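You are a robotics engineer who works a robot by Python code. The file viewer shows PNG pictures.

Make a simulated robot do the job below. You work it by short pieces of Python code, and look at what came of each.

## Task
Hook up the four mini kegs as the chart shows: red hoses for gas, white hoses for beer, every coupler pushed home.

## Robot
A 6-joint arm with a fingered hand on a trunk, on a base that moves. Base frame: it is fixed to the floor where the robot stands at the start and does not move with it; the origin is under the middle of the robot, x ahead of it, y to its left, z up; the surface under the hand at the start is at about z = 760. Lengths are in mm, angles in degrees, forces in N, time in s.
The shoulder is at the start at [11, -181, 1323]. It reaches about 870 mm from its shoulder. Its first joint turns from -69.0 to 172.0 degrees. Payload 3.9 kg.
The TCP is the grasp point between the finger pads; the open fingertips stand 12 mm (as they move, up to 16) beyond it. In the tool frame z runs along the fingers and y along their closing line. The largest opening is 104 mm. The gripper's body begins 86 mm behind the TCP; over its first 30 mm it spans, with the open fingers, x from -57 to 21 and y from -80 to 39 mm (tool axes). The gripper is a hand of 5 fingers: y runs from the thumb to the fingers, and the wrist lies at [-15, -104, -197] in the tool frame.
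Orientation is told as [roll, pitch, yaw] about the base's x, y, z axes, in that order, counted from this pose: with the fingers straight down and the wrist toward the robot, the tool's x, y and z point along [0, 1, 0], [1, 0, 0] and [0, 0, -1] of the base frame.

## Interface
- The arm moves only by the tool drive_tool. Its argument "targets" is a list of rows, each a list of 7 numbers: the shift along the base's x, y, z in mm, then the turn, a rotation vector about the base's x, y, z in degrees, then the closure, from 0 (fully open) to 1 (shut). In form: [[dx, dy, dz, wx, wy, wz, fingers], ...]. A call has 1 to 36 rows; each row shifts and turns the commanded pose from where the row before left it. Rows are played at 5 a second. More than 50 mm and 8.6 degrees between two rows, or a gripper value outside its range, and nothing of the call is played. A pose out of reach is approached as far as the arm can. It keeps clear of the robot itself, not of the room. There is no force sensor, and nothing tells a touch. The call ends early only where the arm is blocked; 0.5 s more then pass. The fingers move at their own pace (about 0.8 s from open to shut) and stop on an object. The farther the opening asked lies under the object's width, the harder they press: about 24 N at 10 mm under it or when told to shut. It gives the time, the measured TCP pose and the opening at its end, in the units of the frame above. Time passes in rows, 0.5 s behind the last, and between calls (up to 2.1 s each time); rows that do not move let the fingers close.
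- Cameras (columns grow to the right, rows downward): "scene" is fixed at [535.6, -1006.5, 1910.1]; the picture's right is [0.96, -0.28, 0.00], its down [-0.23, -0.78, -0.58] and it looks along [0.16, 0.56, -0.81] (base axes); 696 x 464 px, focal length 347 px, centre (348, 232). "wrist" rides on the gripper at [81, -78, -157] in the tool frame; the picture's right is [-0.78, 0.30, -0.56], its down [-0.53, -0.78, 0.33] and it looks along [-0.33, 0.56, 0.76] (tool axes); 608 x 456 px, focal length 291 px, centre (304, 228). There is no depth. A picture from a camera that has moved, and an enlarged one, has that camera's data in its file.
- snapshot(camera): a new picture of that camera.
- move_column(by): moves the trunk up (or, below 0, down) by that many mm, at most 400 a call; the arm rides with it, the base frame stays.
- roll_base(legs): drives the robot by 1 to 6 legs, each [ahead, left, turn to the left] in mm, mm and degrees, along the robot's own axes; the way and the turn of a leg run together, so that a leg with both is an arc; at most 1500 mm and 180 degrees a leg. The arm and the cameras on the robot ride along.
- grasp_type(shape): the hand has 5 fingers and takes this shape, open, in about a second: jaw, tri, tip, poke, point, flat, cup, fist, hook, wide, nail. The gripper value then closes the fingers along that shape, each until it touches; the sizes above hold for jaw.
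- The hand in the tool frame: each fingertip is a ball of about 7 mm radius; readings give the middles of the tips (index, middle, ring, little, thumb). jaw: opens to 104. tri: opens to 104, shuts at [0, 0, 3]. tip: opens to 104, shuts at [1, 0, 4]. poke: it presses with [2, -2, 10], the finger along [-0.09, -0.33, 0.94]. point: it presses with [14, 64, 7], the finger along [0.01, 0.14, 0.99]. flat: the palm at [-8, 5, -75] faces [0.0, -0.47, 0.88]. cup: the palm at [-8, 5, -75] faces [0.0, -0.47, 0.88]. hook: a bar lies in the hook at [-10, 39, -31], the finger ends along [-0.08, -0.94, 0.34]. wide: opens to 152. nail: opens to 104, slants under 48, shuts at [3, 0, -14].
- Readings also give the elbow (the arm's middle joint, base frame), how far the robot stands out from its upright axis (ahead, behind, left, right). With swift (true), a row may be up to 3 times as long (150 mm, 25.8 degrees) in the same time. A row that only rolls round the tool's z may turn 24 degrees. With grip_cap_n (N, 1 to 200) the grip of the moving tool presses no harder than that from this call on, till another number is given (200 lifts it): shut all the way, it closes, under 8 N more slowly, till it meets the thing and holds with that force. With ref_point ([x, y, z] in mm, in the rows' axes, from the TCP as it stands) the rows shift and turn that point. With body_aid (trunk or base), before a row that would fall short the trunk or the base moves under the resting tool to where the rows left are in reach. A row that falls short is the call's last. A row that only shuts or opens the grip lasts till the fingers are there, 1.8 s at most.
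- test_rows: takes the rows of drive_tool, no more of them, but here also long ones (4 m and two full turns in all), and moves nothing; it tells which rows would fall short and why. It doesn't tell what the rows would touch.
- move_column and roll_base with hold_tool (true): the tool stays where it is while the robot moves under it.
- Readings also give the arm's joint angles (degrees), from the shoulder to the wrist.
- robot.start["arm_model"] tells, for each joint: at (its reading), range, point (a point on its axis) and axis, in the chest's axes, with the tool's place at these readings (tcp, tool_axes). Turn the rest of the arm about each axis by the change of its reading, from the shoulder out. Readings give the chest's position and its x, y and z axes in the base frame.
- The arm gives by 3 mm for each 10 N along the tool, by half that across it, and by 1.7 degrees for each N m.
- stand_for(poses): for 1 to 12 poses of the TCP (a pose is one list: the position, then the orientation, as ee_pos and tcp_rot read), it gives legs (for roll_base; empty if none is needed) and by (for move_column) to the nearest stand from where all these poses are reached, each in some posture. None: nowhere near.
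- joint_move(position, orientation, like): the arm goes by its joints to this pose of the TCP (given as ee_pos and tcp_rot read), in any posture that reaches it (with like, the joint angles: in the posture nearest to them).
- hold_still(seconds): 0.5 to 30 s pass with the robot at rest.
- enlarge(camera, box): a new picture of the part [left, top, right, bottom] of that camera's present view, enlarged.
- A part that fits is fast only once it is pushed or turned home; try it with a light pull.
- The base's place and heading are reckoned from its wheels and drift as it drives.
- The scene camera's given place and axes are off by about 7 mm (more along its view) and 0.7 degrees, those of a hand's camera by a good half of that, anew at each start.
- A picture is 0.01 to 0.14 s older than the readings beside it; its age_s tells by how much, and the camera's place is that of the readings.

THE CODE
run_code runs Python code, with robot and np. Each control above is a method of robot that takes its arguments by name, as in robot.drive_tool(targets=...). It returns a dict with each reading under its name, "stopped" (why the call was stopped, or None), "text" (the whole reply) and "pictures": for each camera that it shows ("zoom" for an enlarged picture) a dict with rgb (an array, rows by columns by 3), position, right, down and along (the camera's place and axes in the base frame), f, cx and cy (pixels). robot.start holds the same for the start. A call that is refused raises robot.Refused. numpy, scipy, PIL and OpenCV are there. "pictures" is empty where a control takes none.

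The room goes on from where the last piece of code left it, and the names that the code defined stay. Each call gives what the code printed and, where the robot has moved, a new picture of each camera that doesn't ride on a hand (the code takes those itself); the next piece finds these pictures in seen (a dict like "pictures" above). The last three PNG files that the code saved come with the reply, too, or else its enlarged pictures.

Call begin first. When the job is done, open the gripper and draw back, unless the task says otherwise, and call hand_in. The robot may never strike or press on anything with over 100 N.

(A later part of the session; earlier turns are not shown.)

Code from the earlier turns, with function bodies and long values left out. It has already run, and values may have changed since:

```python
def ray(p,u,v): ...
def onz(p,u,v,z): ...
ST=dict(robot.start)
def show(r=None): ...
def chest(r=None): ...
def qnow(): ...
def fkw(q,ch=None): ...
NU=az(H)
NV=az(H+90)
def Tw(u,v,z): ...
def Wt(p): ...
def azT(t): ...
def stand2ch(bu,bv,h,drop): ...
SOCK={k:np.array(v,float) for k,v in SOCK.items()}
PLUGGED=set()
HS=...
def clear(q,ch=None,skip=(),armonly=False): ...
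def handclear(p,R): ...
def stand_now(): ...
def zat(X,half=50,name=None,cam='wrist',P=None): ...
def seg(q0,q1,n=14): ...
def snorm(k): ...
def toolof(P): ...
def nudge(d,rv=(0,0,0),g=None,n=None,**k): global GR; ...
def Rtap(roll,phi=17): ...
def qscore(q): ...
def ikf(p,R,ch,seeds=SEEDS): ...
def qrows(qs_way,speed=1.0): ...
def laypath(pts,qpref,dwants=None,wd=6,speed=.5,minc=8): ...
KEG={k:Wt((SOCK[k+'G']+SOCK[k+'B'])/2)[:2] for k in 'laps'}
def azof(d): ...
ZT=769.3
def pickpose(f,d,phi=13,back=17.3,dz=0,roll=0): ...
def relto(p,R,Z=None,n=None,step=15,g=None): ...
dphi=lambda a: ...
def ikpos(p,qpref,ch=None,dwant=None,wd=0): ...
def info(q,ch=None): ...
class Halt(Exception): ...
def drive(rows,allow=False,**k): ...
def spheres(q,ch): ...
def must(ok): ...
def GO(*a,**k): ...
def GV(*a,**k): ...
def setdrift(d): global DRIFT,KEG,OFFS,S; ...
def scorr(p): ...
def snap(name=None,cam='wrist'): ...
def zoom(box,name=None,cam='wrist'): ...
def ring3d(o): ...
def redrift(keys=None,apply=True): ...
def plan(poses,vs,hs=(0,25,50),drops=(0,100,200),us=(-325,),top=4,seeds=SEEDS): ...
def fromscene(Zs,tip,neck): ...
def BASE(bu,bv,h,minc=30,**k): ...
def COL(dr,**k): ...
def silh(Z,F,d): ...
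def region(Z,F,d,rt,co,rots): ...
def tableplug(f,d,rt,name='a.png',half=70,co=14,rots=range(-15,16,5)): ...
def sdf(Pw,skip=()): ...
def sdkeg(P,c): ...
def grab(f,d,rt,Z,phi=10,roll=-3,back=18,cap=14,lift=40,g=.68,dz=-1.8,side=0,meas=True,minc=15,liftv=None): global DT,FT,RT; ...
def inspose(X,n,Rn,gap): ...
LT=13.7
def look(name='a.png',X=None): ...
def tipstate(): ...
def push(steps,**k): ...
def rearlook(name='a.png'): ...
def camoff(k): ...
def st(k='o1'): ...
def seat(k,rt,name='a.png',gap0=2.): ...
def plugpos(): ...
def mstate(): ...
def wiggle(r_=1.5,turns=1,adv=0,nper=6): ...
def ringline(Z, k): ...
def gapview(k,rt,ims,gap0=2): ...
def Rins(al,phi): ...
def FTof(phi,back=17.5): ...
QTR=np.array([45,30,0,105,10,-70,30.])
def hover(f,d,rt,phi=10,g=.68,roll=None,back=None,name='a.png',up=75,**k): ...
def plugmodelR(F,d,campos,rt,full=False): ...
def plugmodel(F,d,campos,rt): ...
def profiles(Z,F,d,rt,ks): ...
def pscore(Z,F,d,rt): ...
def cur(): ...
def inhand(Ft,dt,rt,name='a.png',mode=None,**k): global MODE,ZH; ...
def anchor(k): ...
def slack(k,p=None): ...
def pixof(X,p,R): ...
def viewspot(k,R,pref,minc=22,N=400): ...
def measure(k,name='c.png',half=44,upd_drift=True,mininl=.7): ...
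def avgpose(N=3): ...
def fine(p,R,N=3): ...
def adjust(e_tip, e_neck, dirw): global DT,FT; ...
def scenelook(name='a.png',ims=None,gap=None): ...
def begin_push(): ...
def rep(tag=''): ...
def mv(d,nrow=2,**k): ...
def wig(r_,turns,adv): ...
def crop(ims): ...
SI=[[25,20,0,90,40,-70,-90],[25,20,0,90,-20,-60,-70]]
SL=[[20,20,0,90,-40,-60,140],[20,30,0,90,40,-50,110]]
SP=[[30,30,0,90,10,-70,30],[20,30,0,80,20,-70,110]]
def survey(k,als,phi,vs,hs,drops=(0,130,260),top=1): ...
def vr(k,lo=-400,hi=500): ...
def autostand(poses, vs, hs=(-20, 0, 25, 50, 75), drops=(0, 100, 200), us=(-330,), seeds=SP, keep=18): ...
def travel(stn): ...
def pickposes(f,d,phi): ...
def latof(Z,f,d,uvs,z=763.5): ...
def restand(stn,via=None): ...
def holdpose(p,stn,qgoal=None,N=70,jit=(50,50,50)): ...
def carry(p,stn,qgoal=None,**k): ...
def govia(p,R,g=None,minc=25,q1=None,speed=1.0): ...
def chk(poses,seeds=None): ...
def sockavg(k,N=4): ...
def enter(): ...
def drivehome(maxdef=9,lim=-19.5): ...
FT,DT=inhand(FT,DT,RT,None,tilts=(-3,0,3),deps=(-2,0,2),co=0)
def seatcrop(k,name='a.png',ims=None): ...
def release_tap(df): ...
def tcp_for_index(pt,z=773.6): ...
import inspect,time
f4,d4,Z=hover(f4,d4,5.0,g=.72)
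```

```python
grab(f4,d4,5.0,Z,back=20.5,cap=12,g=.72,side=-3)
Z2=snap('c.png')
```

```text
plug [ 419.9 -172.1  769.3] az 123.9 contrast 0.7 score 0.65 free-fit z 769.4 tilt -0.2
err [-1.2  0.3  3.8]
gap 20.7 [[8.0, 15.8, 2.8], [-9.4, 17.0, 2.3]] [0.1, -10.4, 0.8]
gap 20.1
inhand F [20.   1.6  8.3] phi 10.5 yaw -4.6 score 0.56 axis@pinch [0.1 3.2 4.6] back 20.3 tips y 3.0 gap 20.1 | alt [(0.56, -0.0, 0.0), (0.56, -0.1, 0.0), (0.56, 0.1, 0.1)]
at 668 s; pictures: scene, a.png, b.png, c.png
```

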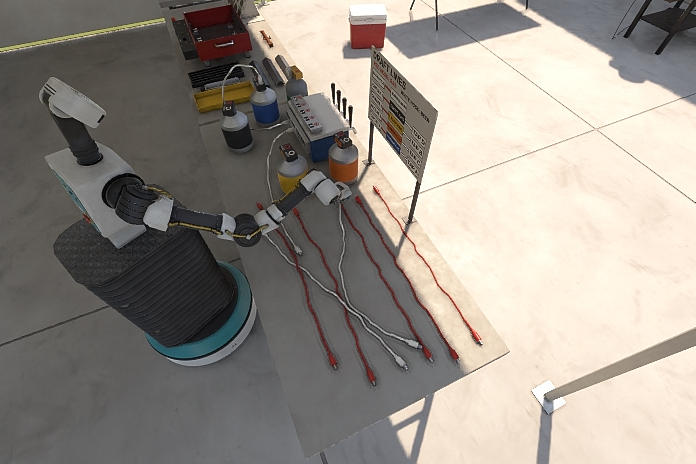

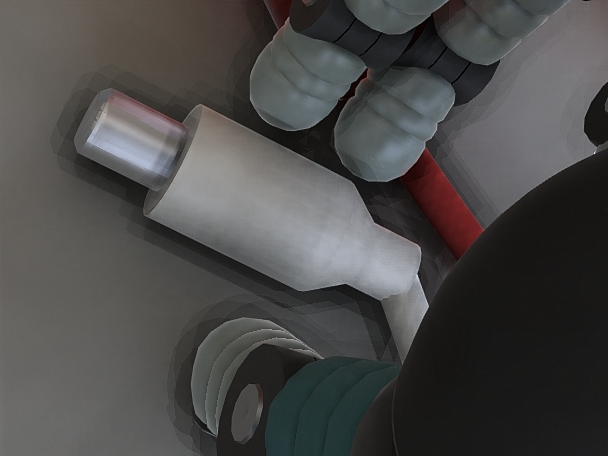

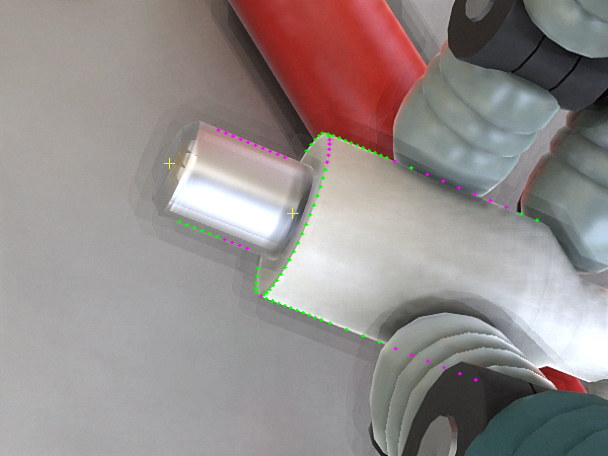

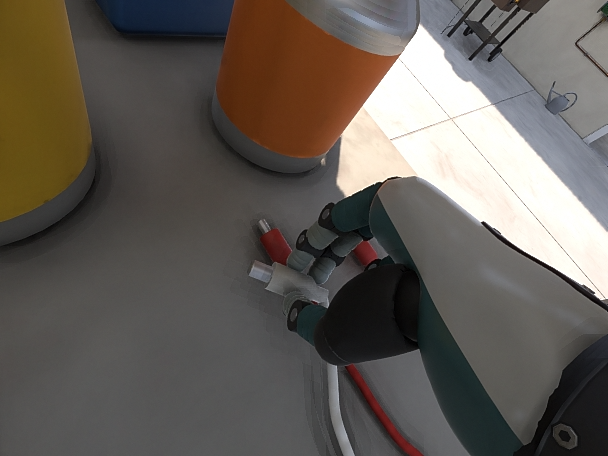

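```python
print(KEG)
n=snorm('C')
for roll in (15,30,45):
    Rr=Rtap(roll,10);p,R=inspose(SOCK['C'],n,Rr,-LT);print(roll,[h for h in handclear(p,R)])
    o=plan([(p,R),(p+n*80,R)],vs=(100,200,300,400),hs=(25,35,45,60),drops=(0,40,100),us=(-330,),seeds=SP[1:],top=3)
```

```text
{'l': array([315.5,  -7.8]), 'a': array([543. , -27.7]), 'p': array([344.7, 513.4]), 's': array([164.9, 383.9])}
15 [(11, 'box', 8), (36, 'plB', 8), (40, 'man', 7)]
   (16.7, 17, (35, 'kegs', 15), (-330, 400, 45, 0), [[25, 38, 51, 11, -86, 123], [1, 43, 82, 23, -96, 139]])
   (13.4, 13, (33, 'kegs', 15), (-330, 400, 45, 40), [[22, 42, 62, 16, -94, 125], [-2, 50, 91, 30, -100, 143]])
   (11.1, 11, (29, 'kegs', 13), (-330, 300, 45, 0), [[36, 27, 43, -1, -88, 126], [15, 28, 76, 6, -102, 135]])
30 [(13, 'box', 8), (40, 'man', 7), (49, 'plB', 8)]
   (23.9, 24, (70, 'kegs', 15), (-330, 400, 45, 0), [[18, 46, 56, 34, -81, 122], [-10, 56, 87, 47, -79, 144]])
   (19.9, 20, (69, 'kegs', 15), (-330, 300, 45, 0), [[28, 35, 54, 21, -86, 126], [7, 38, 84, 29, -93, 141]])
   (16.8, 17, (71, 'kegs', 15), (-330, 400, 35, 40), [[35, 34, 53, 19, -89, 115], [12, 41, 85, 31, -96, 130]])
45 [(14, 'box', 5), (40, 'man', 7), (61, 'plB', 8)]
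   (27.2, 27, (86, 'kegl', 17), (-330, 400, 35, 40), [[33, 40, 52, 40, -84, 112], [5, 51, 86, 54, -82, 132]])
   (26.1, 26, (89, 'kegl', 17), (-330, 200, 45, 0), [[32, 30, 52, 29, -80, 127], [12, 32, 83, 33, -87, 142]])
   (24.8, 25, (88, 'kegl', 17), (-330, 300, 45, 0), [[22, 42, 58, 43, -79, 124], [-3, 49, 87, 51, -76, 143]])
at 668 s; pictures: none, as the robot has not moved
```

```python
p,R=cur()
for dz in (0,50,100,150,200,250): print(dz,handclear(p+[0,0,dz],R)[:2])
sn=stand_now()
for dr in (200,150,100,50,0):
    ch=stand2ch(sn[0],sn[1],sn[2],dr);q=ikf(p+[0,0,200-dr],R,ch,[qnow()]);print(dr,None if q is None else info(q,ch))
```

```text
0 [(70, 'table', 8), (97, 'kega', 9)]
50 [(97, 'kega', 9), (120, 'table', 8)]
100 [(97, 'kega', 9), (144, 'kegl', 7)]
150 [(117, 'kega', 9), (160, 'kegl', 8)]
200 [(130, 'kega', 9), (163, 'sign', 6)]
250 [(157, 'kega', 9), (163, 'sign', 6)]
200 q[50, 34, 0, 66, 50, -77, -18] T[431, -193, 810] det -1.03 d[-62, 78, -1] z[-6, 17, -98] cl(70, 'table', 8)
150 q[51, 32, 0, 60, 48, -76, -21] T[431, -193, 860] det -1.00 d[-62, 78, -1] z[-6, 17, -98] cl(97, 'kega', 9)
100 q[53, 31, 0, 54, 46, -75, -24] T[431, -193, 910] det -0.93 d[-62, 78, -1] z[-6, 17, -98] cl(97, 'kega', 9)
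50 q[53, 30, 0, 50, 45, -74, -25] T[431, -193, 960] det -0.88 d[-62, 78, -1] z[-6, 17, -98] cl(117, 'kega', 9)
0 q[54, 29, 0, 47, 44, -73, -27] T[431, -193, 1010] det -0.81 d[-62, 78, -1] z[-6, 17, -98] cl(130, 'kega', 9)
at 668 s; pictures: none, as the robot has not moved
```

```python
COL(0);show()
n=snorm('C');Rn=Rtap(45,10);pC,RC=inspose(SOCK['C'],n,Rn,75)
stn=(-330,250,45,0);qg=ikf(pC,RC,stand2ch(*stn),SP[1:]);print(info(qg,stand2ch(*stn)))
b=holdpose(Tw(380,-20,1090),stn,qg,jit=(40,50,30))
print(None if b is None else (b[1],info(b[4])))
S1=snap('a.png','scene')
```

```text
stand (-334, -58, 24.9, 0.0) None
t 671.1 pos [752.4, -86.0, 1009.3] rot [10.0, -3.2, 42.0] gap 20.1 q [53.5, 29.2, 0.0, 49.0, 44.0, -73.3, -25.7] base [-24.8, -62.1, 33.0] stop None
q[3, 41, 0, 88, 42, -83, 144] T[308, 220, 847] det -0.90 d[100, 0, 0] z[18, 68, -71] cl(76, 'kegl', 5)
None
at 671 s; pictures: scene, a.png
```

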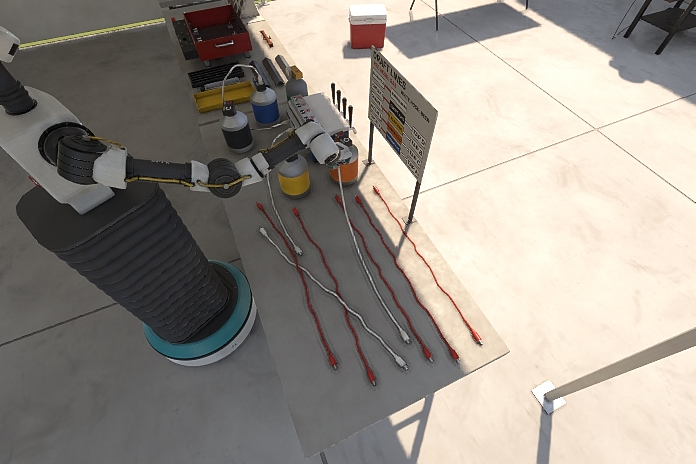

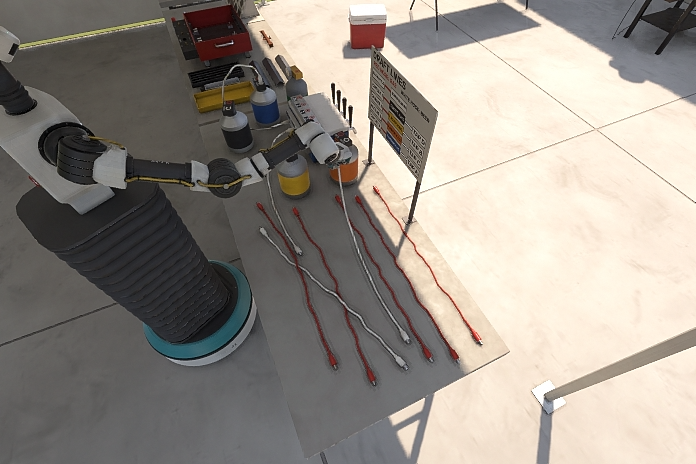

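```python
carry(Tw(380,-110,1070),(-330,110,35,0),jit=(40,40,25))
show();print(stand_now(),Wt(cur()[0]))
b=holdpose(Tw(400,-10,1100),stn,qg,jit=(30,50,25),N=120)
print(None if b is None else (b[1],info(b[4])))
```

```text
hold [ 389.6 -116.2 1073.9] score 23
t 672.4 pos [700.5, -17.8, 1074.7] rot [8.8, 1.4, 44.1] gap 20.1 q [51.9, 22.1, 0.0, 68.7, 34.2, -89.4, -12.2] base [-24.8, -62.0, 33.0] stop None
at new stand (array([ 23.,  67.,   0.,  74.,  79., -74., -13.]), 23, (142, 'kegl', 9))
stand (-330, 118, 35.0, 1.0) None
t 678.3 pos [702.7, -13.8, 1075.2] rot [9.1, 1.6, 44.2] gap 20.1 q [24.3, 66.7, 0.0, 74.7, 78.2, -74.9, -12.5] base [-45.9, 112.6, 43.1] stop None
(-330, 118, 35.0, 1.0) [ 392.9 -113.3 1075.2]
(np.float64(13.985012430927682), "q[56, 27, 0, 59, 1, -99, 38] T[424, 23, 1087] det -1.16 d[28, 95, -16] z[-23, 10, -97] cl(128, 'kega', 9)")
at 678 s; pictures: scene
```

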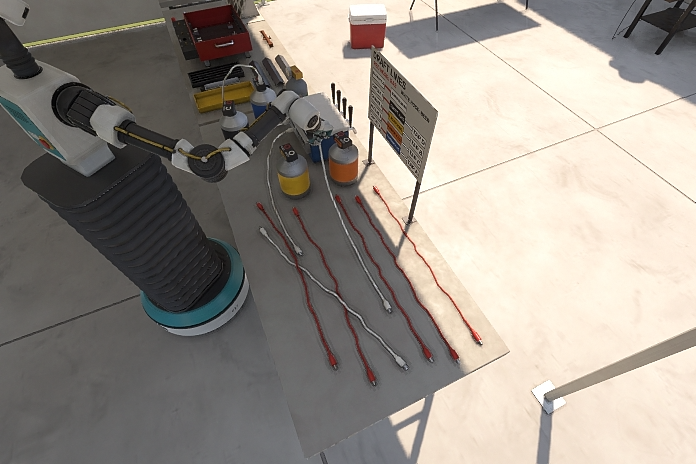

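```python
GV(b[2],b[3],q1=b[4],speed=.7);restand(stn);show();print(stand_now(),Wt(cur()[0]))
Z=snap('a.png')
```

```text
t 681.9 pos [712.3, 127.1, 1087.5] rot [-0.3, 14.2, -15.4] gap 20.1 q [55.2, 26.6, 0.0, 60.6, 0.5, -100.3, 38.5] base [-45.9, 112.6, 43.0] stop None
at new stand (array([ 18.,  71.,   0.,  76.,  49., -89.,  53.]), 18, (128, 'kega', 9))
stand (-323, 254, 44.9, 1.0) None
t 686.7 pos [710.8, 128.8, 1088.1] rot [-0.2, 14.3, -15.2] gap 18.6 q [14.7, 73.5, 0.0, 79.4, 51.8, -88.8, 56.0] base [-58.2, 248.1, 53.0] stop None
(-323, 254, 44.9, 1.0) [ 421.2   26.7 1088.1]
at 687 s; pictures: scene, a.png
```

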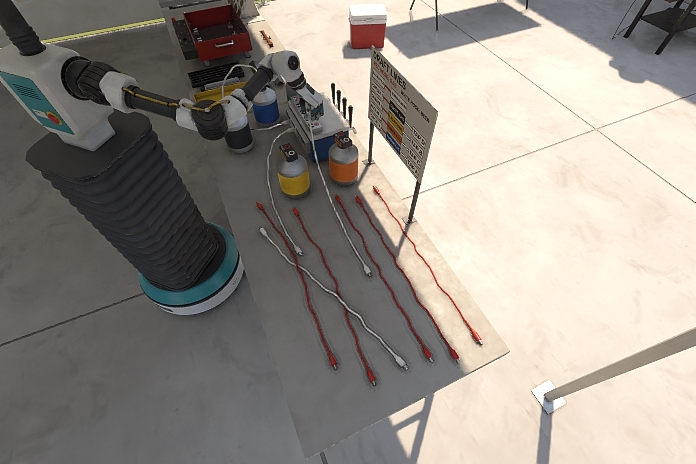

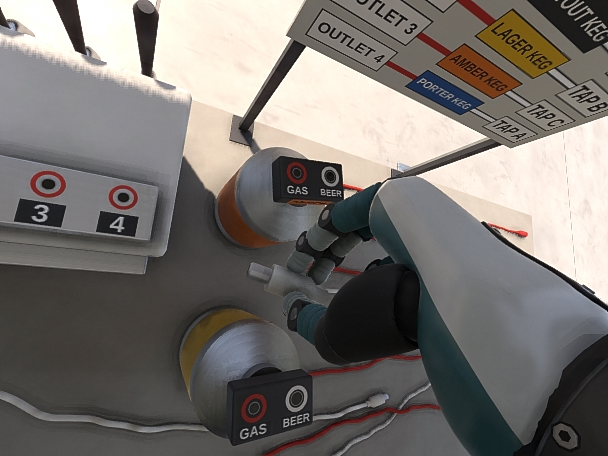

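```python
FT,DT=inhand(FT,DT,RT,'a.png')
pC,RC=inspose(SOCK['C'],n,Rn,75);qg=ikf(pC,RC,chest(),SP[1:]);print(info(qg))
qm=ikpos(Tw(375,140,1030),(qnow()+qg)/2+[0,0,0,0,0,0,20]);print(info(qm))
for a_,b_ in ((qnow(),qm),(qm,qg)):
    for q in seg(a_,b_,4): print('   ',info(q))
```

```text
inhand F [18.9  1.5 11.4] phi 13.8 yaw -5.0 score 0.57 axis@pinch [-0.5  3.3  6.6] back 20.0 tips y 2.8 gap 18.6 | alt [(0.55, 0.3, 2.3), (0.55, 0.3, 2.3), (0.55, 0.2, 2.4)]
q[1, 40, 0, 91, 39, -82, 149] T[309, 219, 848] det -0.87 d[100, 0, 0] z[24, 67, -70] cl(76, 'kegl', 5)
q[9, 65, 0, 94, 52, -95, 118] T[375, 140, 1030] det -0.39 d[85, 52, 3] z[0, 50, -86] cl(80, 'kegl', 6)
    q[13, 71, 0, 83, 52, -90, 71] T[410, 60, 1074] det -0.29 d[43, 90, -13] z[-20, 22, -95] cl(124, 'kega', 9)
    q[12, 69, 0, 87, 52, -92, 87] T[400, 90, 1058] det -0.33 d[59, 81, -6] z[-15, 34, -93] cl(105, 'kegl', 11)
    q[11, 67, 0, 91, 52, -93, 102] T[388, 116, 1043] det -0.36 d[73, 68, -1] z[-8, 43, -90] cl(86, 'kegl', 11)
    q[9, 65, 0, 94, 52, -95, 118] T[375, 140, 1030] det -0.39 d[85, 52, 3] z[0, 50, -86] cl(80, 'kegl', 6)
    q[7, 59, 0, 94, 49, -92, 125] T[366, 161, 982] det -0.52 d[91, 40, 5] z[5, 57, -82] cl(52, 'kegl', 6)
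    q[5, 52, 0, 93, 46, -88, 133] T[352, 181, 935] det -0.64 d[96, 28, 5] z[11, 62, -78] cl(61, 'kegl', 5)
    q[3, 46, 0, 92, 42, -85, 141] T[333, 200, 891] det -0.76 d[99, 14, 3] z[17, 65, -74] cl(56, 'kegl', 5)
    q[1, 40, 0, 91, 39, -82, 149] T[309, 219, 848] det -0.87 d[100, 0, 0] z[24, 67, -70] cl(76, 'kegl', 5)
at 687 s; pictures: a.png
```

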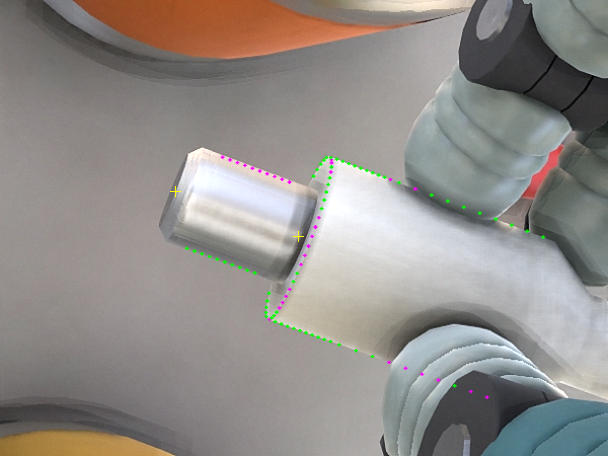

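```python
nudge([0,0,0],grip_cap_n=9)
GV(*fkw(qm),q1=qm,speed=.7);GV(pC,RC,q1=qg,speed=.7)
FT,DT=inhand(FT,DT,RT,'a.png')
X,o=measure('C','b.png')
```

```text
t 690.6 pos [650.1, 233.7, 1029.0] rot [12.6, 27.6, -55.7] gap 12.9 q [9.2, 65.0, 0.0, 94.7, 52.3, -95.3, 117.8] base [-58.2, 248.0, 53.0] stop None
t 693.1 pos [572.4, 301.5, 849.6] rot [9.2, 45.1, -88.8] gap 0.0 q [0.9, 40.1, 0.0, 92.4, 38.6, -82.0, 149.4] base [-58.2, 248.0, 53.0] stop None
inhand F [14.9 -1.   7.2] phi 18.8 yaw 6.9 score 0.28 axis@pinch [ 0.7 -2.8  2.4] back 15.1 tips y 1.7 gap 0.0 | alt [(0.28, 5.9, 0.3), (0.28, 2.4, 0.3), (0.25, 0.7, 1.0)]
socket C [681.3 319.2 842. ] vs map [ 1.2 -1.5  0.8] z-based [ 1.4 -1.2  0. ] inl 1.0 elev 19
at 693 s; pictures: scene, a.png, b.png
```

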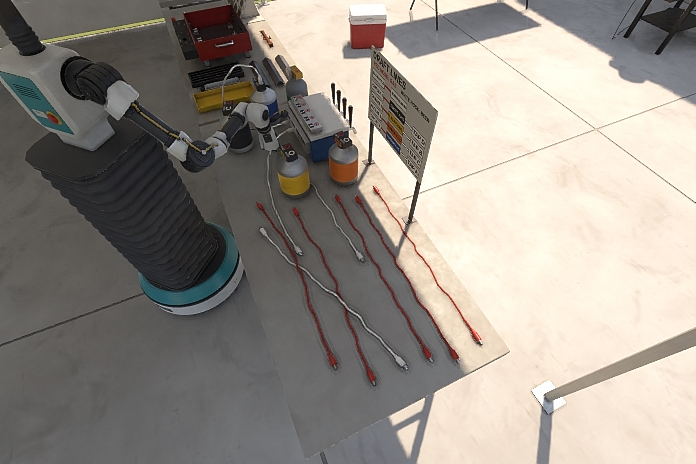

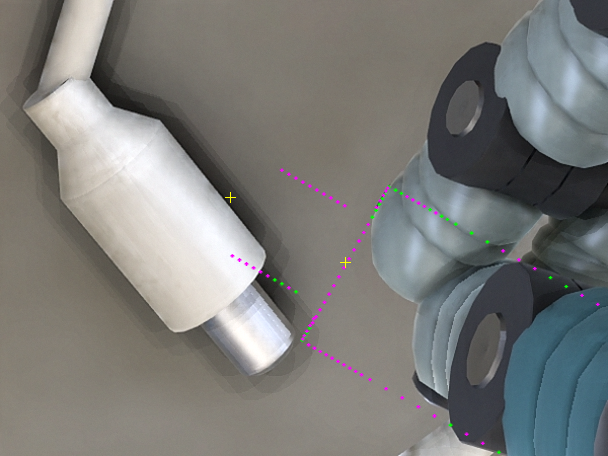

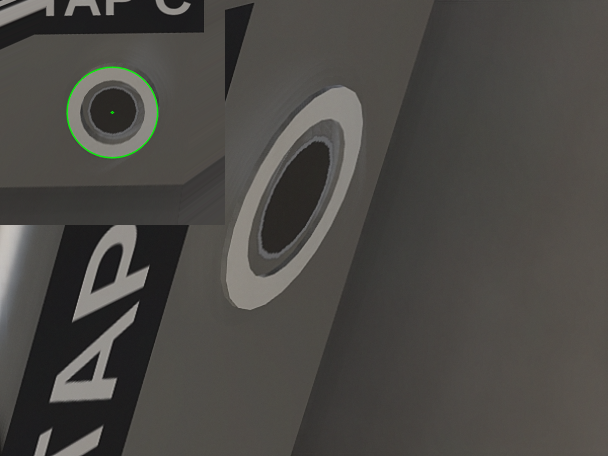

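```python
Z=snap('a.png')
nudge([0,0,0],g=.68)
Z=snap('b.png')
Zs=zat(Tw(370,150,770),60,'c.png','scene')
```

```text
at 694 s; pictures: scene, a.png, b.png, c.png
```

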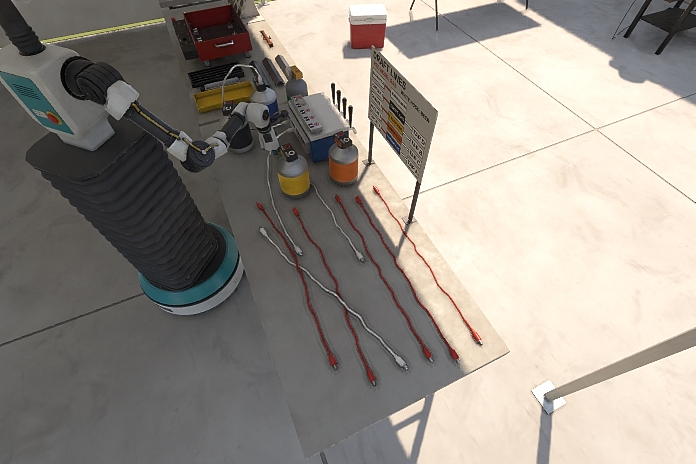

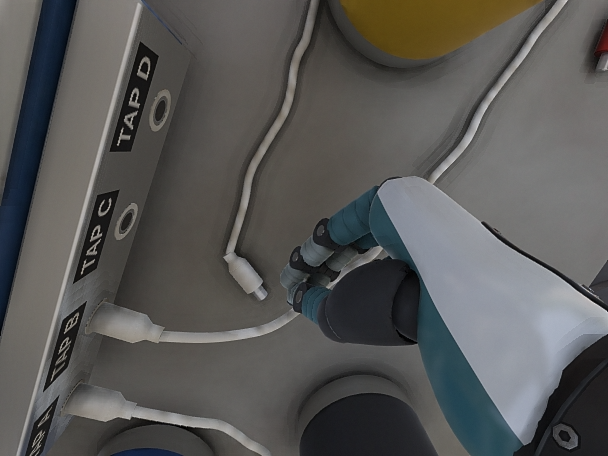

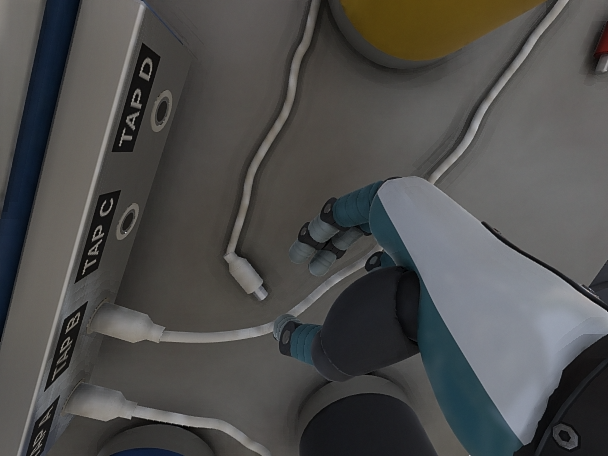

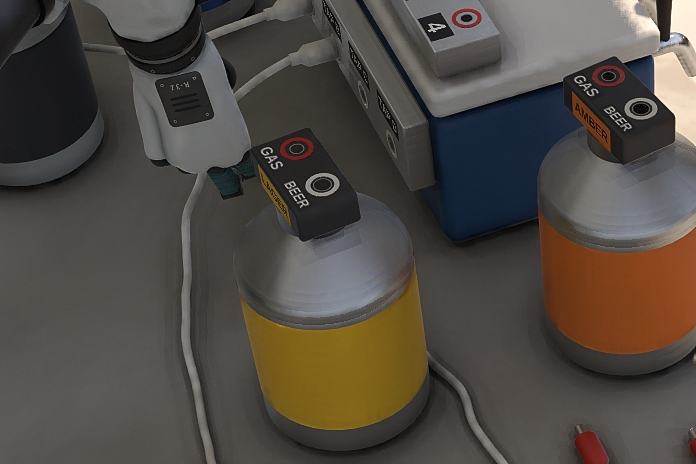

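```python
f,d=fromscene(Z,(265,298),(227,255))
f,d,Z=tableplug(f,d,5.0,'a.png',half=60)
for phi in (10,175):
    ps=pickposes(f,d,phi);chk(ps,SP+SI+SL)
```

```text
scene plug [325.9 267.3 769.3] 150.1 54
plug [325.6 267.5 769.3] az 148.0 contrast 0.71 score 0.48 free-fit z 769.2 tilt -0.9
hand [(-5, 'plB', 5), (5, 'box', 6), (31, 'table', 8)]
   (array([ 23.,  35.,   0.,  49.,  70., -54., -49.]), 24, (28, 'kegl', 17), [(-5, 'plB', 5), (5, 'box', 6)])
   (array([ 19.,  43.,   0.,  64.,  71., -60., -36.]), 39, (43, 'kegl', 17), [(2, 'box', 6), (20, 'man', 6)])
hand [(-42, 'man', 12), (-24, 'plB', 7), (-21, 'box', 12)]
   None
at 694 s; pictures: a.png
```

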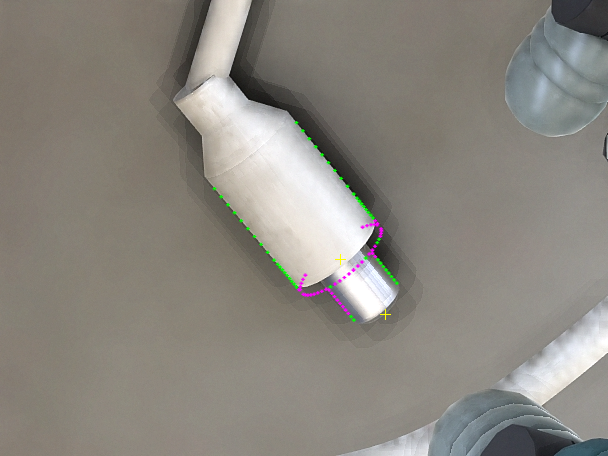

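```python
print(np.round(HS))
for phi in (10,5,0,-5,-10,-15):
    for roll in (-3,-10,-17,5,12):
        pp,Rp=pickpose(f,d,phi,19,-1.8,roll);q=ikf(pp,Rp,chest(),SP+SI)
        print(phi,roll,handclear(pp,Rp)[:2],None if q is None else (round(qscore(q)),clear(q,armonly=True)))
```

```text
[[ -15. -104. -197.   48.]
 [ -15.  -71. -153.   42.]
 [ -15.  -45. -118.   36.]
 [   0.  -15.  -95.   26.]
 [ -35.  -10.  -95.   26.]
 [   0.   20.  -75.   22.]
 [ -38.   15.  -72.   22.]
 [   4.  -42.  -70.   22.]
 [   2.  -35.  -35.   13.]
 [   2.   30.  -35.   12.]
 [ -20.    5.  -42.   15.]
 [ -42.    5.  -48.   14.]
 [  85.  -86. -168.   22.]
 [  50.  -88. -175.   14.]]
10 -3 [(-4, 'plB', 5), (6, 'box', 6)] (24, (28, 'kegl', 17))
10 -10 [(5, 'plB', 5), (10, 'box', 6)] (25, (3, 'kegl', 17))
10 -17 [(-5, 'kegl', 0), (15, 'box', 6)] (23, (-11, 'kegl', 17))
10 5 [(-15, 'plB', 5), (1, 'box', 6)] (19, (56, 'kegl', 17))
10 12 [(-20, 'plB', 5), (-3, 'box', 6)] None
5 -3 [(-2, 'plB', 5), (11, 'box', 6)] (32, (37, 'kegl', 17))
5 -10 [(7, 'plB', 5), (16, 'box', 6)] (32, (13, 'kegl', 17))
5 -17 [(6, 'kegl', 0), (16, 'plB', 5)] (28, (-2, 'kegl', 17))
5 5 [(-10, 'plB', 5), (6, 'box', 6)] (28, (65, 'kegl', 17))
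5 12 [(-15, 'plB', 5), (2, 'box', 6)] (20, (64, 'box', 17))
0 -3 [(2, 'plB', 5), (17, 'box', 6)] (35, (47, 'kegl', 17))
0 -10 [(10, 'plB', 5), (22, 'box', 6)] (28, (23, 'kegl', 17))
0 -17 [(19, 'kegl', 0), (19, 'plB', 5)] (22, (9, 'kegl', 17))
0 5 [(-4, 'plB', 5), (11, 'box', 6)] (34, (74, 'kegl', 17))
0 12 [(-9, 'plB', 5), (7, 'box', 6)] (27, (77, 'box', 17))
-5 -3 [(4, 'plB', 6), (23, 'box', 6)] (32, (56, 'kegl', 17))
-5 -10 [(13, 'plB', 6), (26, 'table', 8)] (25, (33, 'kegl', 17))
-5 -17 [(21, 'plB', 9), (21, 'table', 8)] (18, (21, 'kegl', 17))
-5 5 [(-5, 'plB', 6), (17, 'box', 6)] (38, (83, 'kegl', 17))
-5 12 [(-13, 'plB', 6), (12, 'box', 6)] (32, (75, 'kegs', 13))
-10 -3 [(2, 'plB', 6), (29, 'box', 6)] (30, (66, 'kegl', 17))
-10 -10 [(11, 'plB', 6), (26, 'table', 8)] (21, (45, 'kegl', 17))
-10 -17 [(20, 'table', 8), (21, 'plB', 6)] (14, (35, 'kegl', 17))
-10 5 [(-9, 'plB', 6), (23, 'box', 6)] (37, (65, 'kegs', 15))
-10 12 [(-17, 'plB', 6), (18, 'box', 6)] (34, (60, 'kegs', 15))
-15 -3 [(0, 'plB', 6), (30, 'table', 8)] (27, (58, 'kegs', 15))
-15 -10 [(11, 'plB', 6), (25, 'table', 8)] (19, (59, 'kegl', 17))
-15 -17 [(20, 'table', 8), (21, 'plB', 6)] (10, (49, 'kegl', 17))
-15 5 [(-11, 'plB', 6), (29, 'box', 6)] (34, (49, 'kegs', 15))
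-15 12 [(-21, 'plB', 6), (23, 'box', 6)] (31, (42, 'kegs', 15))
at 694 s; pictures: none, as the robot has not moved
```

```python
pp,Rp=pickpose(f,d,-5,19,-.8,-10)
for up in (20,40,60,80): print(up,handclear(pp+[0,0,up],Rp))
ph=pp+[0,0,70]-NU*10;q1=ikf(ph,Rp,chest(),SP+SI);print(info(q1))
q0=qnow();print(info(q0))
qm=ikpos(Tw(280,210,920),(q0+q1)/2);print(info(qm))
for a_,b_ in ((q0,qm),(qm,q1)):
    for q in seg(a_,b_,5): print('   ',info(q))
```

```text
20 [(12, 'plB', 9), (28, 'box', 6), (47, 'table', 8)]
40 [(12, 'plB', 9), (28, 'box', 6), (56, 'plA', 9)]
60 [(20, 'plB', 9), (34, 'box', 11), (59, 'plA', 9)]
80 [(36, 'plB', 9), (39, 'box', 11), (64, 'man', 6)]
q[0, 40, 0, 87, 52, -41, -22] T[331, 257, 842] det -0.69 d[-67, 64, -37] z[17, 10, -98] cl(35, 'plB', 9)
q[1, 40, 0, 92, 39, -82, 149] T[306, 220, 852] det -0.86 d[98, -9, -20] z[24, 67, -70] cl(80, 'kegl', 5)
q[-11, 59, 0, 106, 47, -64, 63] T[280, 210, 920] det -0.40 d[0, 100, -8] z[-29, 25, -92] cl(89, 'kegl', 11)
    q[-2, 44, 0, 95, 40, -78, 132] T[306, 219, 868] det -0.77 d[97, 23, -10] z[9, 70, -71] cl(75, 'kegl', 5)
    q[-4, 48, 0, 98, 42, -75, 115] T[301, 219, 884] det -0.68 d[84, 54, -3] z[-7, 66, -74] cl(71, 'kegl', 6)
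    q[-6, 51, 0, 101, 43, -71, 97] T[295, 217, 898] det -0.58 d[62, 78, 0] z[-20, 57, -80] cl(66, 'kegl', 6)
    q[-9, 55, 0, 103, 45, -67, 80] T[287, 214, 909] det -0.49 d[33, 94, -1] z[-27, 42, -86] cl(74, 'kegl', 6)
    q[-11, 59, 0, 106, 47, -64, 63] T[280, 210, 920] det -0.40 d[0, 100, -8] z[-29, 25, -92] cl(89, 'kegl', 11)
    q[-9, 55, 0, 102, 48, -59, 46] T[288, 217, 905] det -0.48 d[-19, 98, -8] z[-26, 20, -94] cl(90, 'box', 6)
    q[-7, 51, 0, 98, 49, -54, 29] T[297, 225, 889] det -0.56 d[-37, 92, -10] z[-19, 16, -97] cl(76, 'box', 6)
    q[-5, 48, 0, 94, 50, -50, 12] T[308, 234, 873] det -0.62 d[-52, 84, -16] z[-10, 13, -99] cl(64, 'plB', 9)
    q[-2, 44, 0, 91, 51, -45, -5] T[319, 245, 857] det -0.66 d[-62, 74, -25] z[2, 11, -99] cl(47, 'plB', 9)
    q[0, 40, 0, 87, 52, -41, -22] T[331, 257, 842] det -0.69 d[-67, 64, -37] z[17, 10, -98] cl(35, 'plB', 9)
at 694 s; pictures: none, as the robot has not moved
```

```python
GV(*fkw(qm),q1=qm,g=.73);ph=pp+[0,0,55]-NU*14-NV*14;GV(ph,Rp)
f,d,Z=tableplug(f,d,5.0,'a.png',half=60,co=6)
Z2=snap('b.png')
```

```text
t 697.8 pos [543.3, 290.5, 918.9] rot [16.1, 15.6, 13.9] gap 28.5 q [-11.8, 58.9, 0.0, 107.0, 46.0, -63.8, 63.5] base [-58.2, 248.0, 53.0] stop None
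t 699.9 pos [587.5, 328.7, 827.2] rot [-4.9, -9.9, 65.9] gap 28.5 q [-2.4, 40.9, 0.0, 86.4, 52.6, -38.5, -22.7] base [-58.2, 248.0, 53.0] stop None
plug [324.8 269.6 769.4] az 148.0 contrast 0.55 score 0.33 free-fit z 770.0 tilt -0.2
Traceback (most recent call last):
  File "code157", line 2, in <module>
    f,d,Z=tableplug(f,d,5.0,'a.png',half=60,co=6)
          ~~~~~~~~~^^^^^^^^^^^^^^^^^^^^^^^^^^^^^^
  File "code74", line 24, in tableplug
    if q<.45: raise Halt('poor plug fit')
              ^^^^^^^^^^^^^^^^^^^^^^^^^^^
Halt: poor plug fit
at 700 s; pictures: scene, a.png
```

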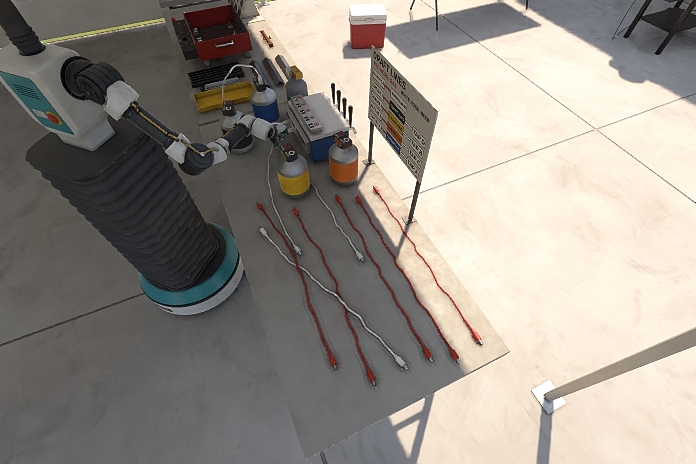

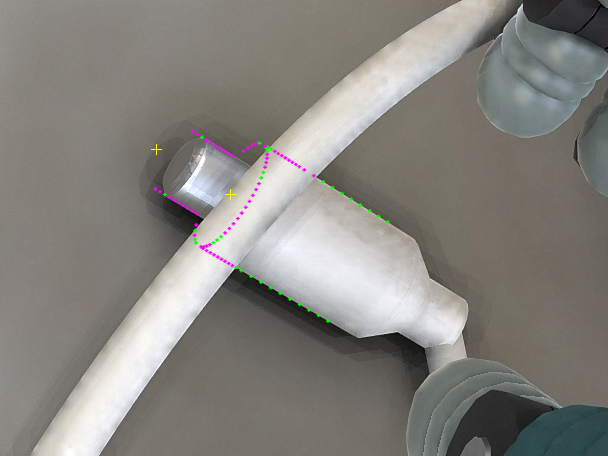

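```python
Zb=snap('a.png');print(Wt(Zb['position']),Wt(cur()[0]))
```

```text
[198.8 213.  960.3] [327.5 242.1 827.2]
at 700 s; pictures: a.png
```

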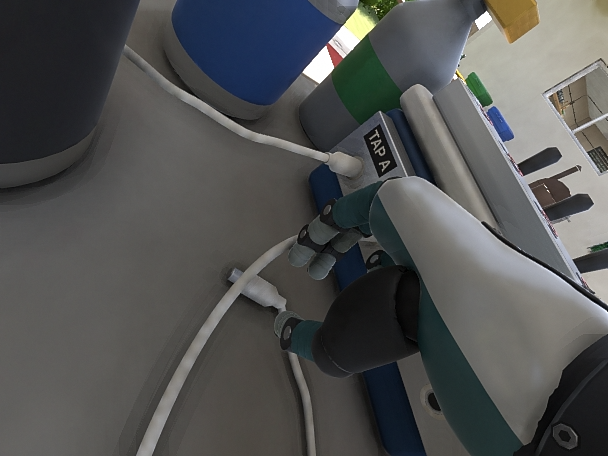

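```python
Za=dict(Z);Za.update(f=291,cx=304,cy=228)
def curve3d(Pa,pa,Pb,pb):
    pb=np.array(pb,float);t=np.linspace(0,len(pb)-1,200);B=np.c_[np.interp(t,range(len(pb)),pb[:,0]),np.interp(t,range(len(pb)),pb[:,1])]
    for uv in pa:
        o,dd=ray(Pa,*uv);best=None
        for b_ in B:
            o2,d2=ray(Pb,*b_);s=np.linalg.lstsq(np.c_[dd,-d2],o2-o,rcond=None)[0];e=np.linalg.norm(o+dd*s[0]-o2-d2*s[1])
            if best is None or e<best[0]: best=(e,o+dd*s[0])
        print(uv,round(best[0],1),Wt(best[1]))
curve3d(Za,[(200,338),(240,335),(270,327),(300,305),(330,281),(365,257)],Zb,[(310,232),(292,241),(270,255),(245,277),(220,310),(190,358),(165,405),(145,455)])
```

```text
(200, 338) 3.7 [355.4 290.1 827.8]
(240, 335) 0.0 [330.1 276.5 829.8]
(270, 327) 0.2 [311.1 266.5 823.9]
(300, 305) 0.2 [293.  249.4 808.6]
(330, 281) 0.0 [275.2 225.9 797. ]
(365, 257) 0.3 [255.1 197.  792. ]
at 700 s; pictures: none, as the robot has not moved
```

```python
f=Tw(327.5,267.3,ZT);d=azT(148)
pp,Rp=pickpose(f,d,-5,18,-.8,-10)
p0=cur()[0];relto(np.r_[p0[:2],797],Rp);relto(np.r_[pp[:2],795],Rp,step=8)
Z=zat(cur()[0],70,'a.png')
relto(pp+[0,0,3],Rp,Z,step=8);Z=zat(cur()[0],70,'b.png');print(toolof(Z)[0]-pp)
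```

```text
[ 0.3 -0.9 10.4]
at 703 s; pictures: scene, a.png, b.png
```

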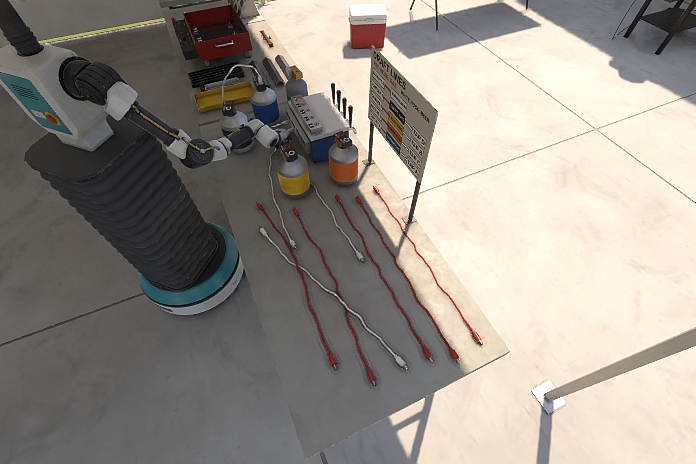

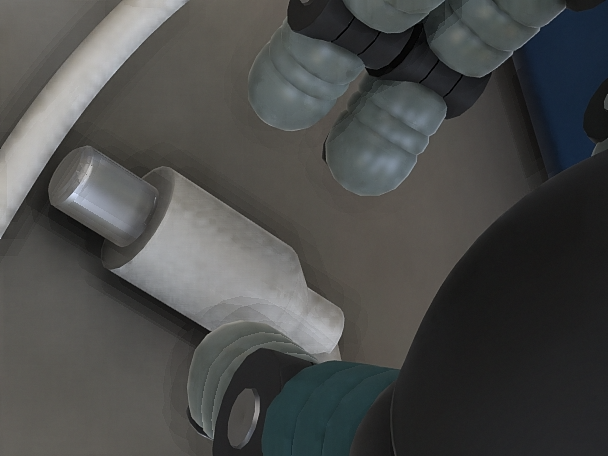

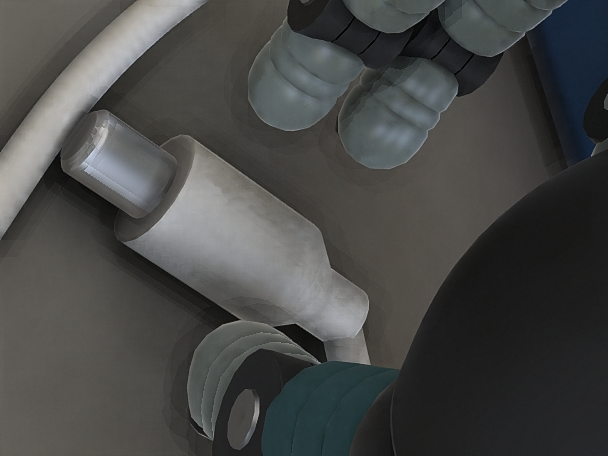

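```python
print(ST['fingertips'],Wt(cur()[0]))
Zs=zat(Tw(370,280,830),35,'a.png','scene')
nudge([0,0,14],n=2)
print(ST['fingertips'],Wt(cur()[0]))
Zs=zat(Tw(370,280,830),35,'b.png','scene');Z=snap('c.png')
```

```text
[[9.3, 21.0, 4.4], [-9.6, 23.6, 3.6], [-25.2, -7.2, -55.5], [-36.1, -8.1, -61.5], [-0.3, -23.9, 3.3]] [343.  256.  782.3]
[[9.3, 21.0, 4.4], [-9.2, 18.1, 2.9], [-25.2, -7.2, -55.5], [-36.1, -8.1, -61.5], [-0.3, -23.9, 3.3]] [342.6 256.5 788.3]
at 704 s; pictures: scene, a.png, b.png, c.png
```

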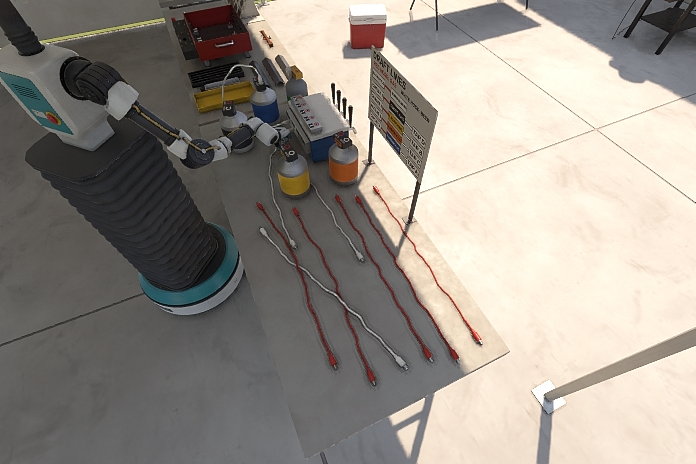

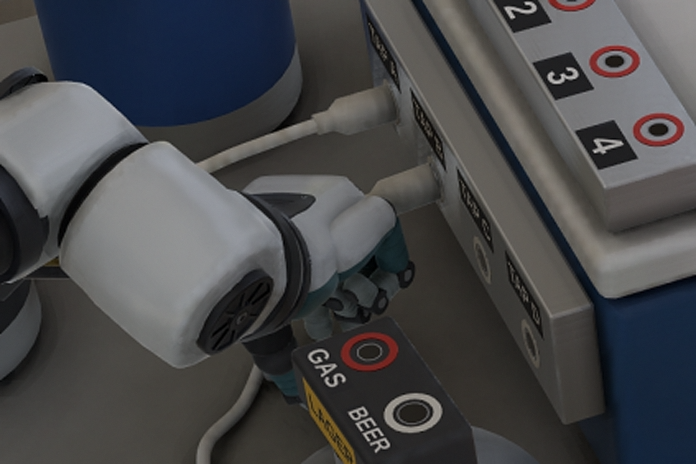

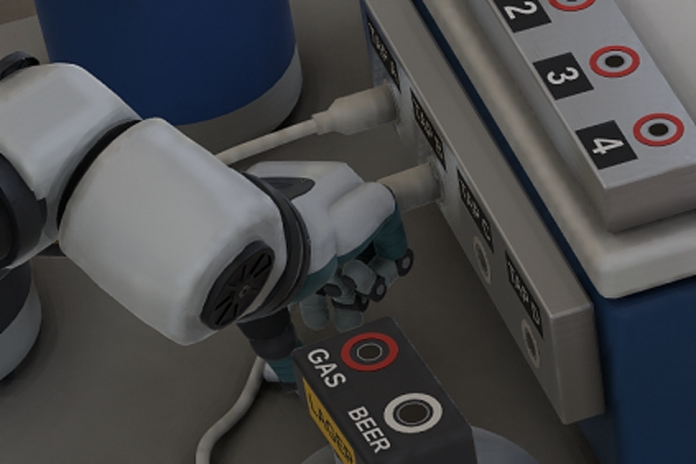

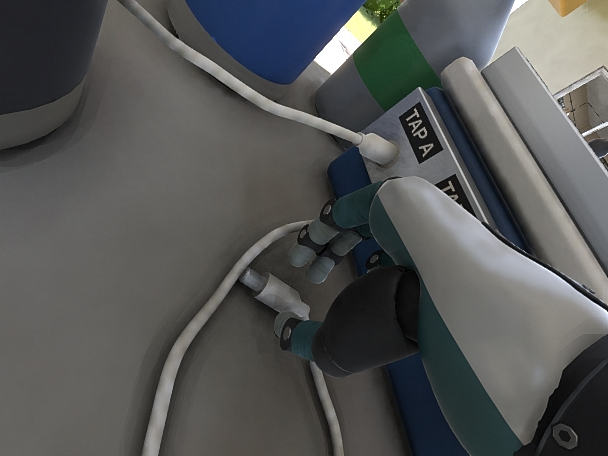

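```python
nudge(-NU*14-NV*22+[0,0,8],n=3);nudge(-NV*20+[0,0,12],n=2)
HP=[onz(Za,*uv,763.8) for uv in [(231,250),(238,225),(247,195),(250,175),(262,150),(283,115),(292,90),(303,45)]]
for h in HP: print(Wt(h))
Z=snap('a.png');print(Wt(cur()[0]),ST['fingertips'])
```

```text
[359.6 243.7 763.8]
[362.  219.6 763.8]
[364.4 191.9 763.8]
[368.2 175.1 763.8]
[366.7 152.1 763.8]
[361.5 119.8 763.8]
[362.2  99.7 763.8]
[367.2  66.9 763.8]
[332.6 214.3 809.6] [[9.3, 21.0, 4.4], [-9.5, 20.9, 3.9], [-25.2, -7.2, -55.5], [-36.1, -8.1, -61.5], [-0.3, -23.9, 3.3]]
at 706 s; pictures: scene, a.png
```

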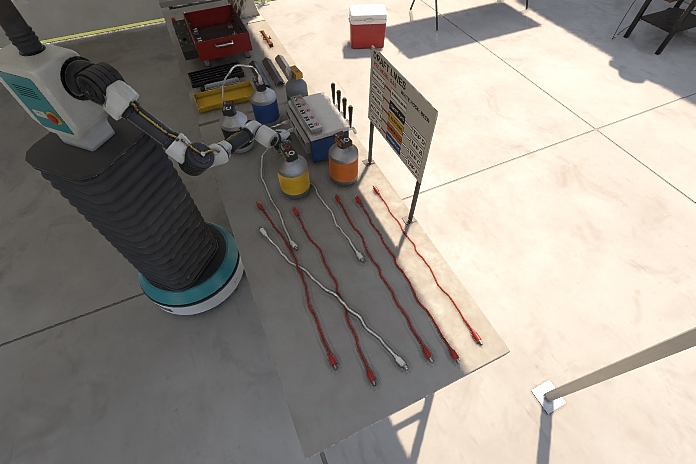

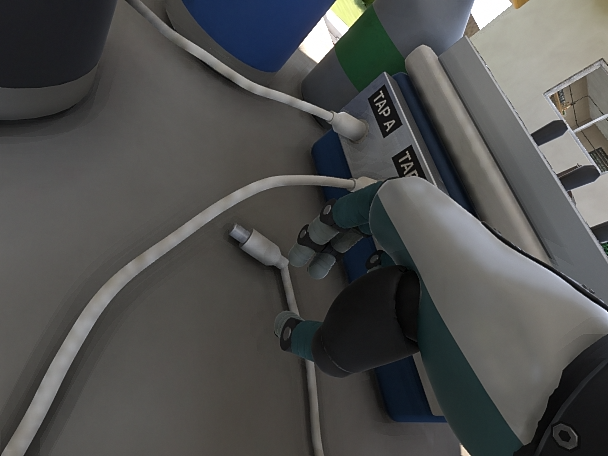

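```python
pc_=Tw(343,256,782.3)
for s in (40,36,32,26,20): print(s,Rp.T@(SOCK['B']+snorm('B')*s-pc_))
print(type(HS),Wt(SOCK['B']),Wt(SOCK['C']))
def hosepose(P,az,phi=5,roll=-3,z=771.6):
    pp,Rp=pickpose(P,azT(az),phi,0,0,roll);pp[2]=z;return pp,Rp
for az in (80,90,100,115):
  for phi,roll in ((5,-6),(5,-12),(0,-12),(0,-18)):
    pp_,Rp_=hosepose(Tw(363,205,ZT),az,phi,roll);q=ikf(pp_,Rp_,chest(),[qnow()]+SP)
    print(az,phi,roll,handclear(pp_,Rp_)[:2],None if q is None else (round(qscore(q)),clear(q,armonly=True)))
```

```text
40 [-18.7  53.6 -49.1]
36 [-22.1  55.7 -48.4]
32 [-25.4  57.8 -47.7]
26 [-30.4  60.9 -46.7]
20 [-35.5  64.  -45.7]
<class 'numpy.ndarray'> [418.5 285.7 841.3] [419.  219.4 841.3]
Traceback (most recent call last):
  File "code163", line 8, in <module>
    pp_,Rp_=hosepose(Tw(363,205,ZT),az,phi,roll);q=ikf(pp_,Rp_,chest(),[qnow()]+SP)
            ~~~~~~~~^^^^^^^^^^^^^^^^^^^^^^^^^^^^
  File "code163", line 5, in hosepose
    pp,Rp=pickpose(P,azT(az),phi,0,0,roll);pp[2]=z;return pp,Rp
                     ~~~^^^^
  File "code15", line 4, in azT
    def azT(t): return az(t+H)
                       ~~^^^^^
TypeError: 'int' object is not callable
at 706 s; pictures: none, as the robot has not moved
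```

```python
def az(t): return np.array([np.cos(np.radians(t)),np.sin(np.radians(t)),0.])
print(azT(0),NU,azT(90),NV)
import types,dis
used=set()
def names(co):
    for i in dis.get_instructions(co):
        if i.opname=='LOAD_GLOBAL': used.add(i.argval)
    for c in co.co_consts:
        if isinstance(c,types.CodeType): names(c)
for k_,v_ in list(globals().items()):
    if isinstance(v_,types.FunctionType) and v_.__globals__ is globals(): names(v_.__code__)
import builtins
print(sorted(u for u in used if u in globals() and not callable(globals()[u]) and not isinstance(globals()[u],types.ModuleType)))
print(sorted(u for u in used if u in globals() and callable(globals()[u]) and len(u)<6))
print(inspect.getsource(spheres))
```

```text
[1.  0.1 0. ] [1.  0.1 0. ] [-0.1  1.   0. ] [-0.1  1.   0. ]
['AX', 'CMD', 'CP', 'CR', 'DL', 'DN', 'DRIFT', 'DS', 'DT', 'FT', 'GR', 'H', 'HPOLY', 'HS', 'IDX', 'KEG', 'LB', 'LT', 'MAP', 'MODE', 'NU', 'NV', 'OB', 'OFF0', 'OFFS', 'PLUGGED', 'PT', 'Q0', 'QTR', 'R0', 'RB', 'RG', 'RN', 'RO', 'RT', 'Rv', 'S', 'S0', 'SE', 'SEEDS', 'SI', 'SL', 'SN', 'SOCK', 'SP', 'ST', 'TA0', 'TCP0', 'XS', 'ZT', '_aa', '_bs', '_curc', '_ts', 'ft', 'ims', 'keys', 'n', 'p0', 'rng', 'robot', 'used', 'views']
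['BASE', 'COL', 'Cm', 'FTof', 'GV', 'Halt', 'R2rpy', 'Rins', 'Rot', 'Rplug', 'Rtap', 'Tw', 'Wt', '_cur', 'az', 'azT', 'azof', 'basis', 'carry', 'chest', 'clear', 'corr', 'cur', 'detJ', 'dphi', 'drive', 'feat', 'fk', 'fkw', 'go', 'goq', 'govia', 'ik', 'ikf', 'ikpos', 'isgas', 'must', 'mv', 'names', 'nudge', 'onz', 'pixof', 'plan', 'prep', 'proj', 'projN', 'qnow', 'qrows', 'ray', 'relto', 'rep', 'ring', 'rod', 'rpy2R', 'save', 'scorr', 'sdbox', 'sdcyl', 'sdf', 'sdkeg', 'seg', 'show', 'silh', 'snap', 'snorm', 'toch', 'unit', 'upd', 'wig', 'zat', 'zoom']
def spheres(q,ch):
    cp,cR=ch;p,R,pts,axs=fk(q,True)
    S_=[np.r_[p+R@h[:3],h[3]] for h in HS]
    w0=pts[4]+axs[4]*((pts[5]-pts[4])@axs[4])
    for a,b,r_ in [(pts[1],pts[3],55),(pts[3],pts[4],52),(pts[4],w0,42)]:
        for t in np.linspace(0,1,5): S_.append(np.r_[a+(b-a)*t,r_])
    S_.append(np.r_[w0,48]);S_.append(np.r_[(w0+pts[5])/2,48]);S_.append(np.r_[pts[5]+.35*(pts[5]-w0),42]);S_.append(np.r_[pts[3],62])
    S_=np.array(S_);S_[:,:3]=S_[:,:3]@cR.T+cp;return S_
at 706 s; pictures: none, as the robot has not moved
```

```python
HS=np.vstack([HS,[[-12,36,-49,13],[6,36,-49,13],[-32,30,-54,14]]])
for a_ in (80,90,100,115):
  for phi,roll in ((5,-6),(5,-12),(0,-12),(0,-18)):
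    pp_,Rp_=hosepose(Tw(363,205,ZT),a_,phi,roll) if False else pickpose(Tw(363,205,ZT),azT(a_),phi,0,0,roll);q=ikf(pp_,Rp_,chest(),[qnow()]+SP)
    print(a_,phi,roll,handclear(pp_,Rp_)[:2],None if q is None else (round(qscore(q)),clear(q,armonly=True)))
def hosepose(P,a_,phi=5,roll=-3,z=771.6):
    pp,Rp=pickpose(P,azT(a_),phi,0,0,roll);pp[2]=z;return pp,Rp
```

```text
80 5 -6 [(12, 'box', 15), (31, 'table', 8)] (32, (42, 'kegs', 15))
80 5 -12 [(18, 'box', 15), (27, 'table', 8)] (28, (44, 'kegs', 15))
80 0 -12 [(17, 'box', 15), (27, 'table', 8)] (28, (29, 'kegs', 15))
80 0 -18 [(18, 'kegs', 12), (22, 'table', 8)] (26, (36, 'kegs', 15))
90 5 -6 [(12, 'box', 14), (31, 'table', 8)] (27, (60, 'kegs', 15))
90 5 -12 [(18, 'box', 14), (27, 'table', 8)] (21, (65, 'kegs', 15))
90 0 -12 [(18, 'box', 14), (27, 'table', 8)] (25, (50, 'kegs', 15))
90 0 -18 [(22, 'table', 8), (23, 'kegs', 12)] (20, (62, 'kegs', 15))
100 5 -6 [(10, 'box', 14), (31, 'table', 8)] (23, (62, 'kegl', 17))
100 5 -12 [(15, 'box', 14), (27, 'table', 8)] (15, (59, 'kegl', 17))
100 0 -12 [(16, 'box', 14), (27, 'table', 8)] (19, (69, 'kegs', 15))
100 0 -18 [(22, 'box', 14), (22, 'table', 8)] (11, (75, 'table', 15))
115 5 -6 [(4, 'box', 16), (31, 'table', 8)] (21, (33, 'kegl', 17))
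115 5 -12 [(10, 'box', 16), (27, 'table', 8)] (13, (24, 'kegl', 17))
115 0 -12 [(12, 'box', 16), (27, 'table', 8)] (14, (40, 'kegl', 17))
115 0 -18 [(18, 'box', 16), (22, 'table', 8)] (4, (35, 'kegl', 17))
at 706 s; pictures: none, as the robot has not moved
```

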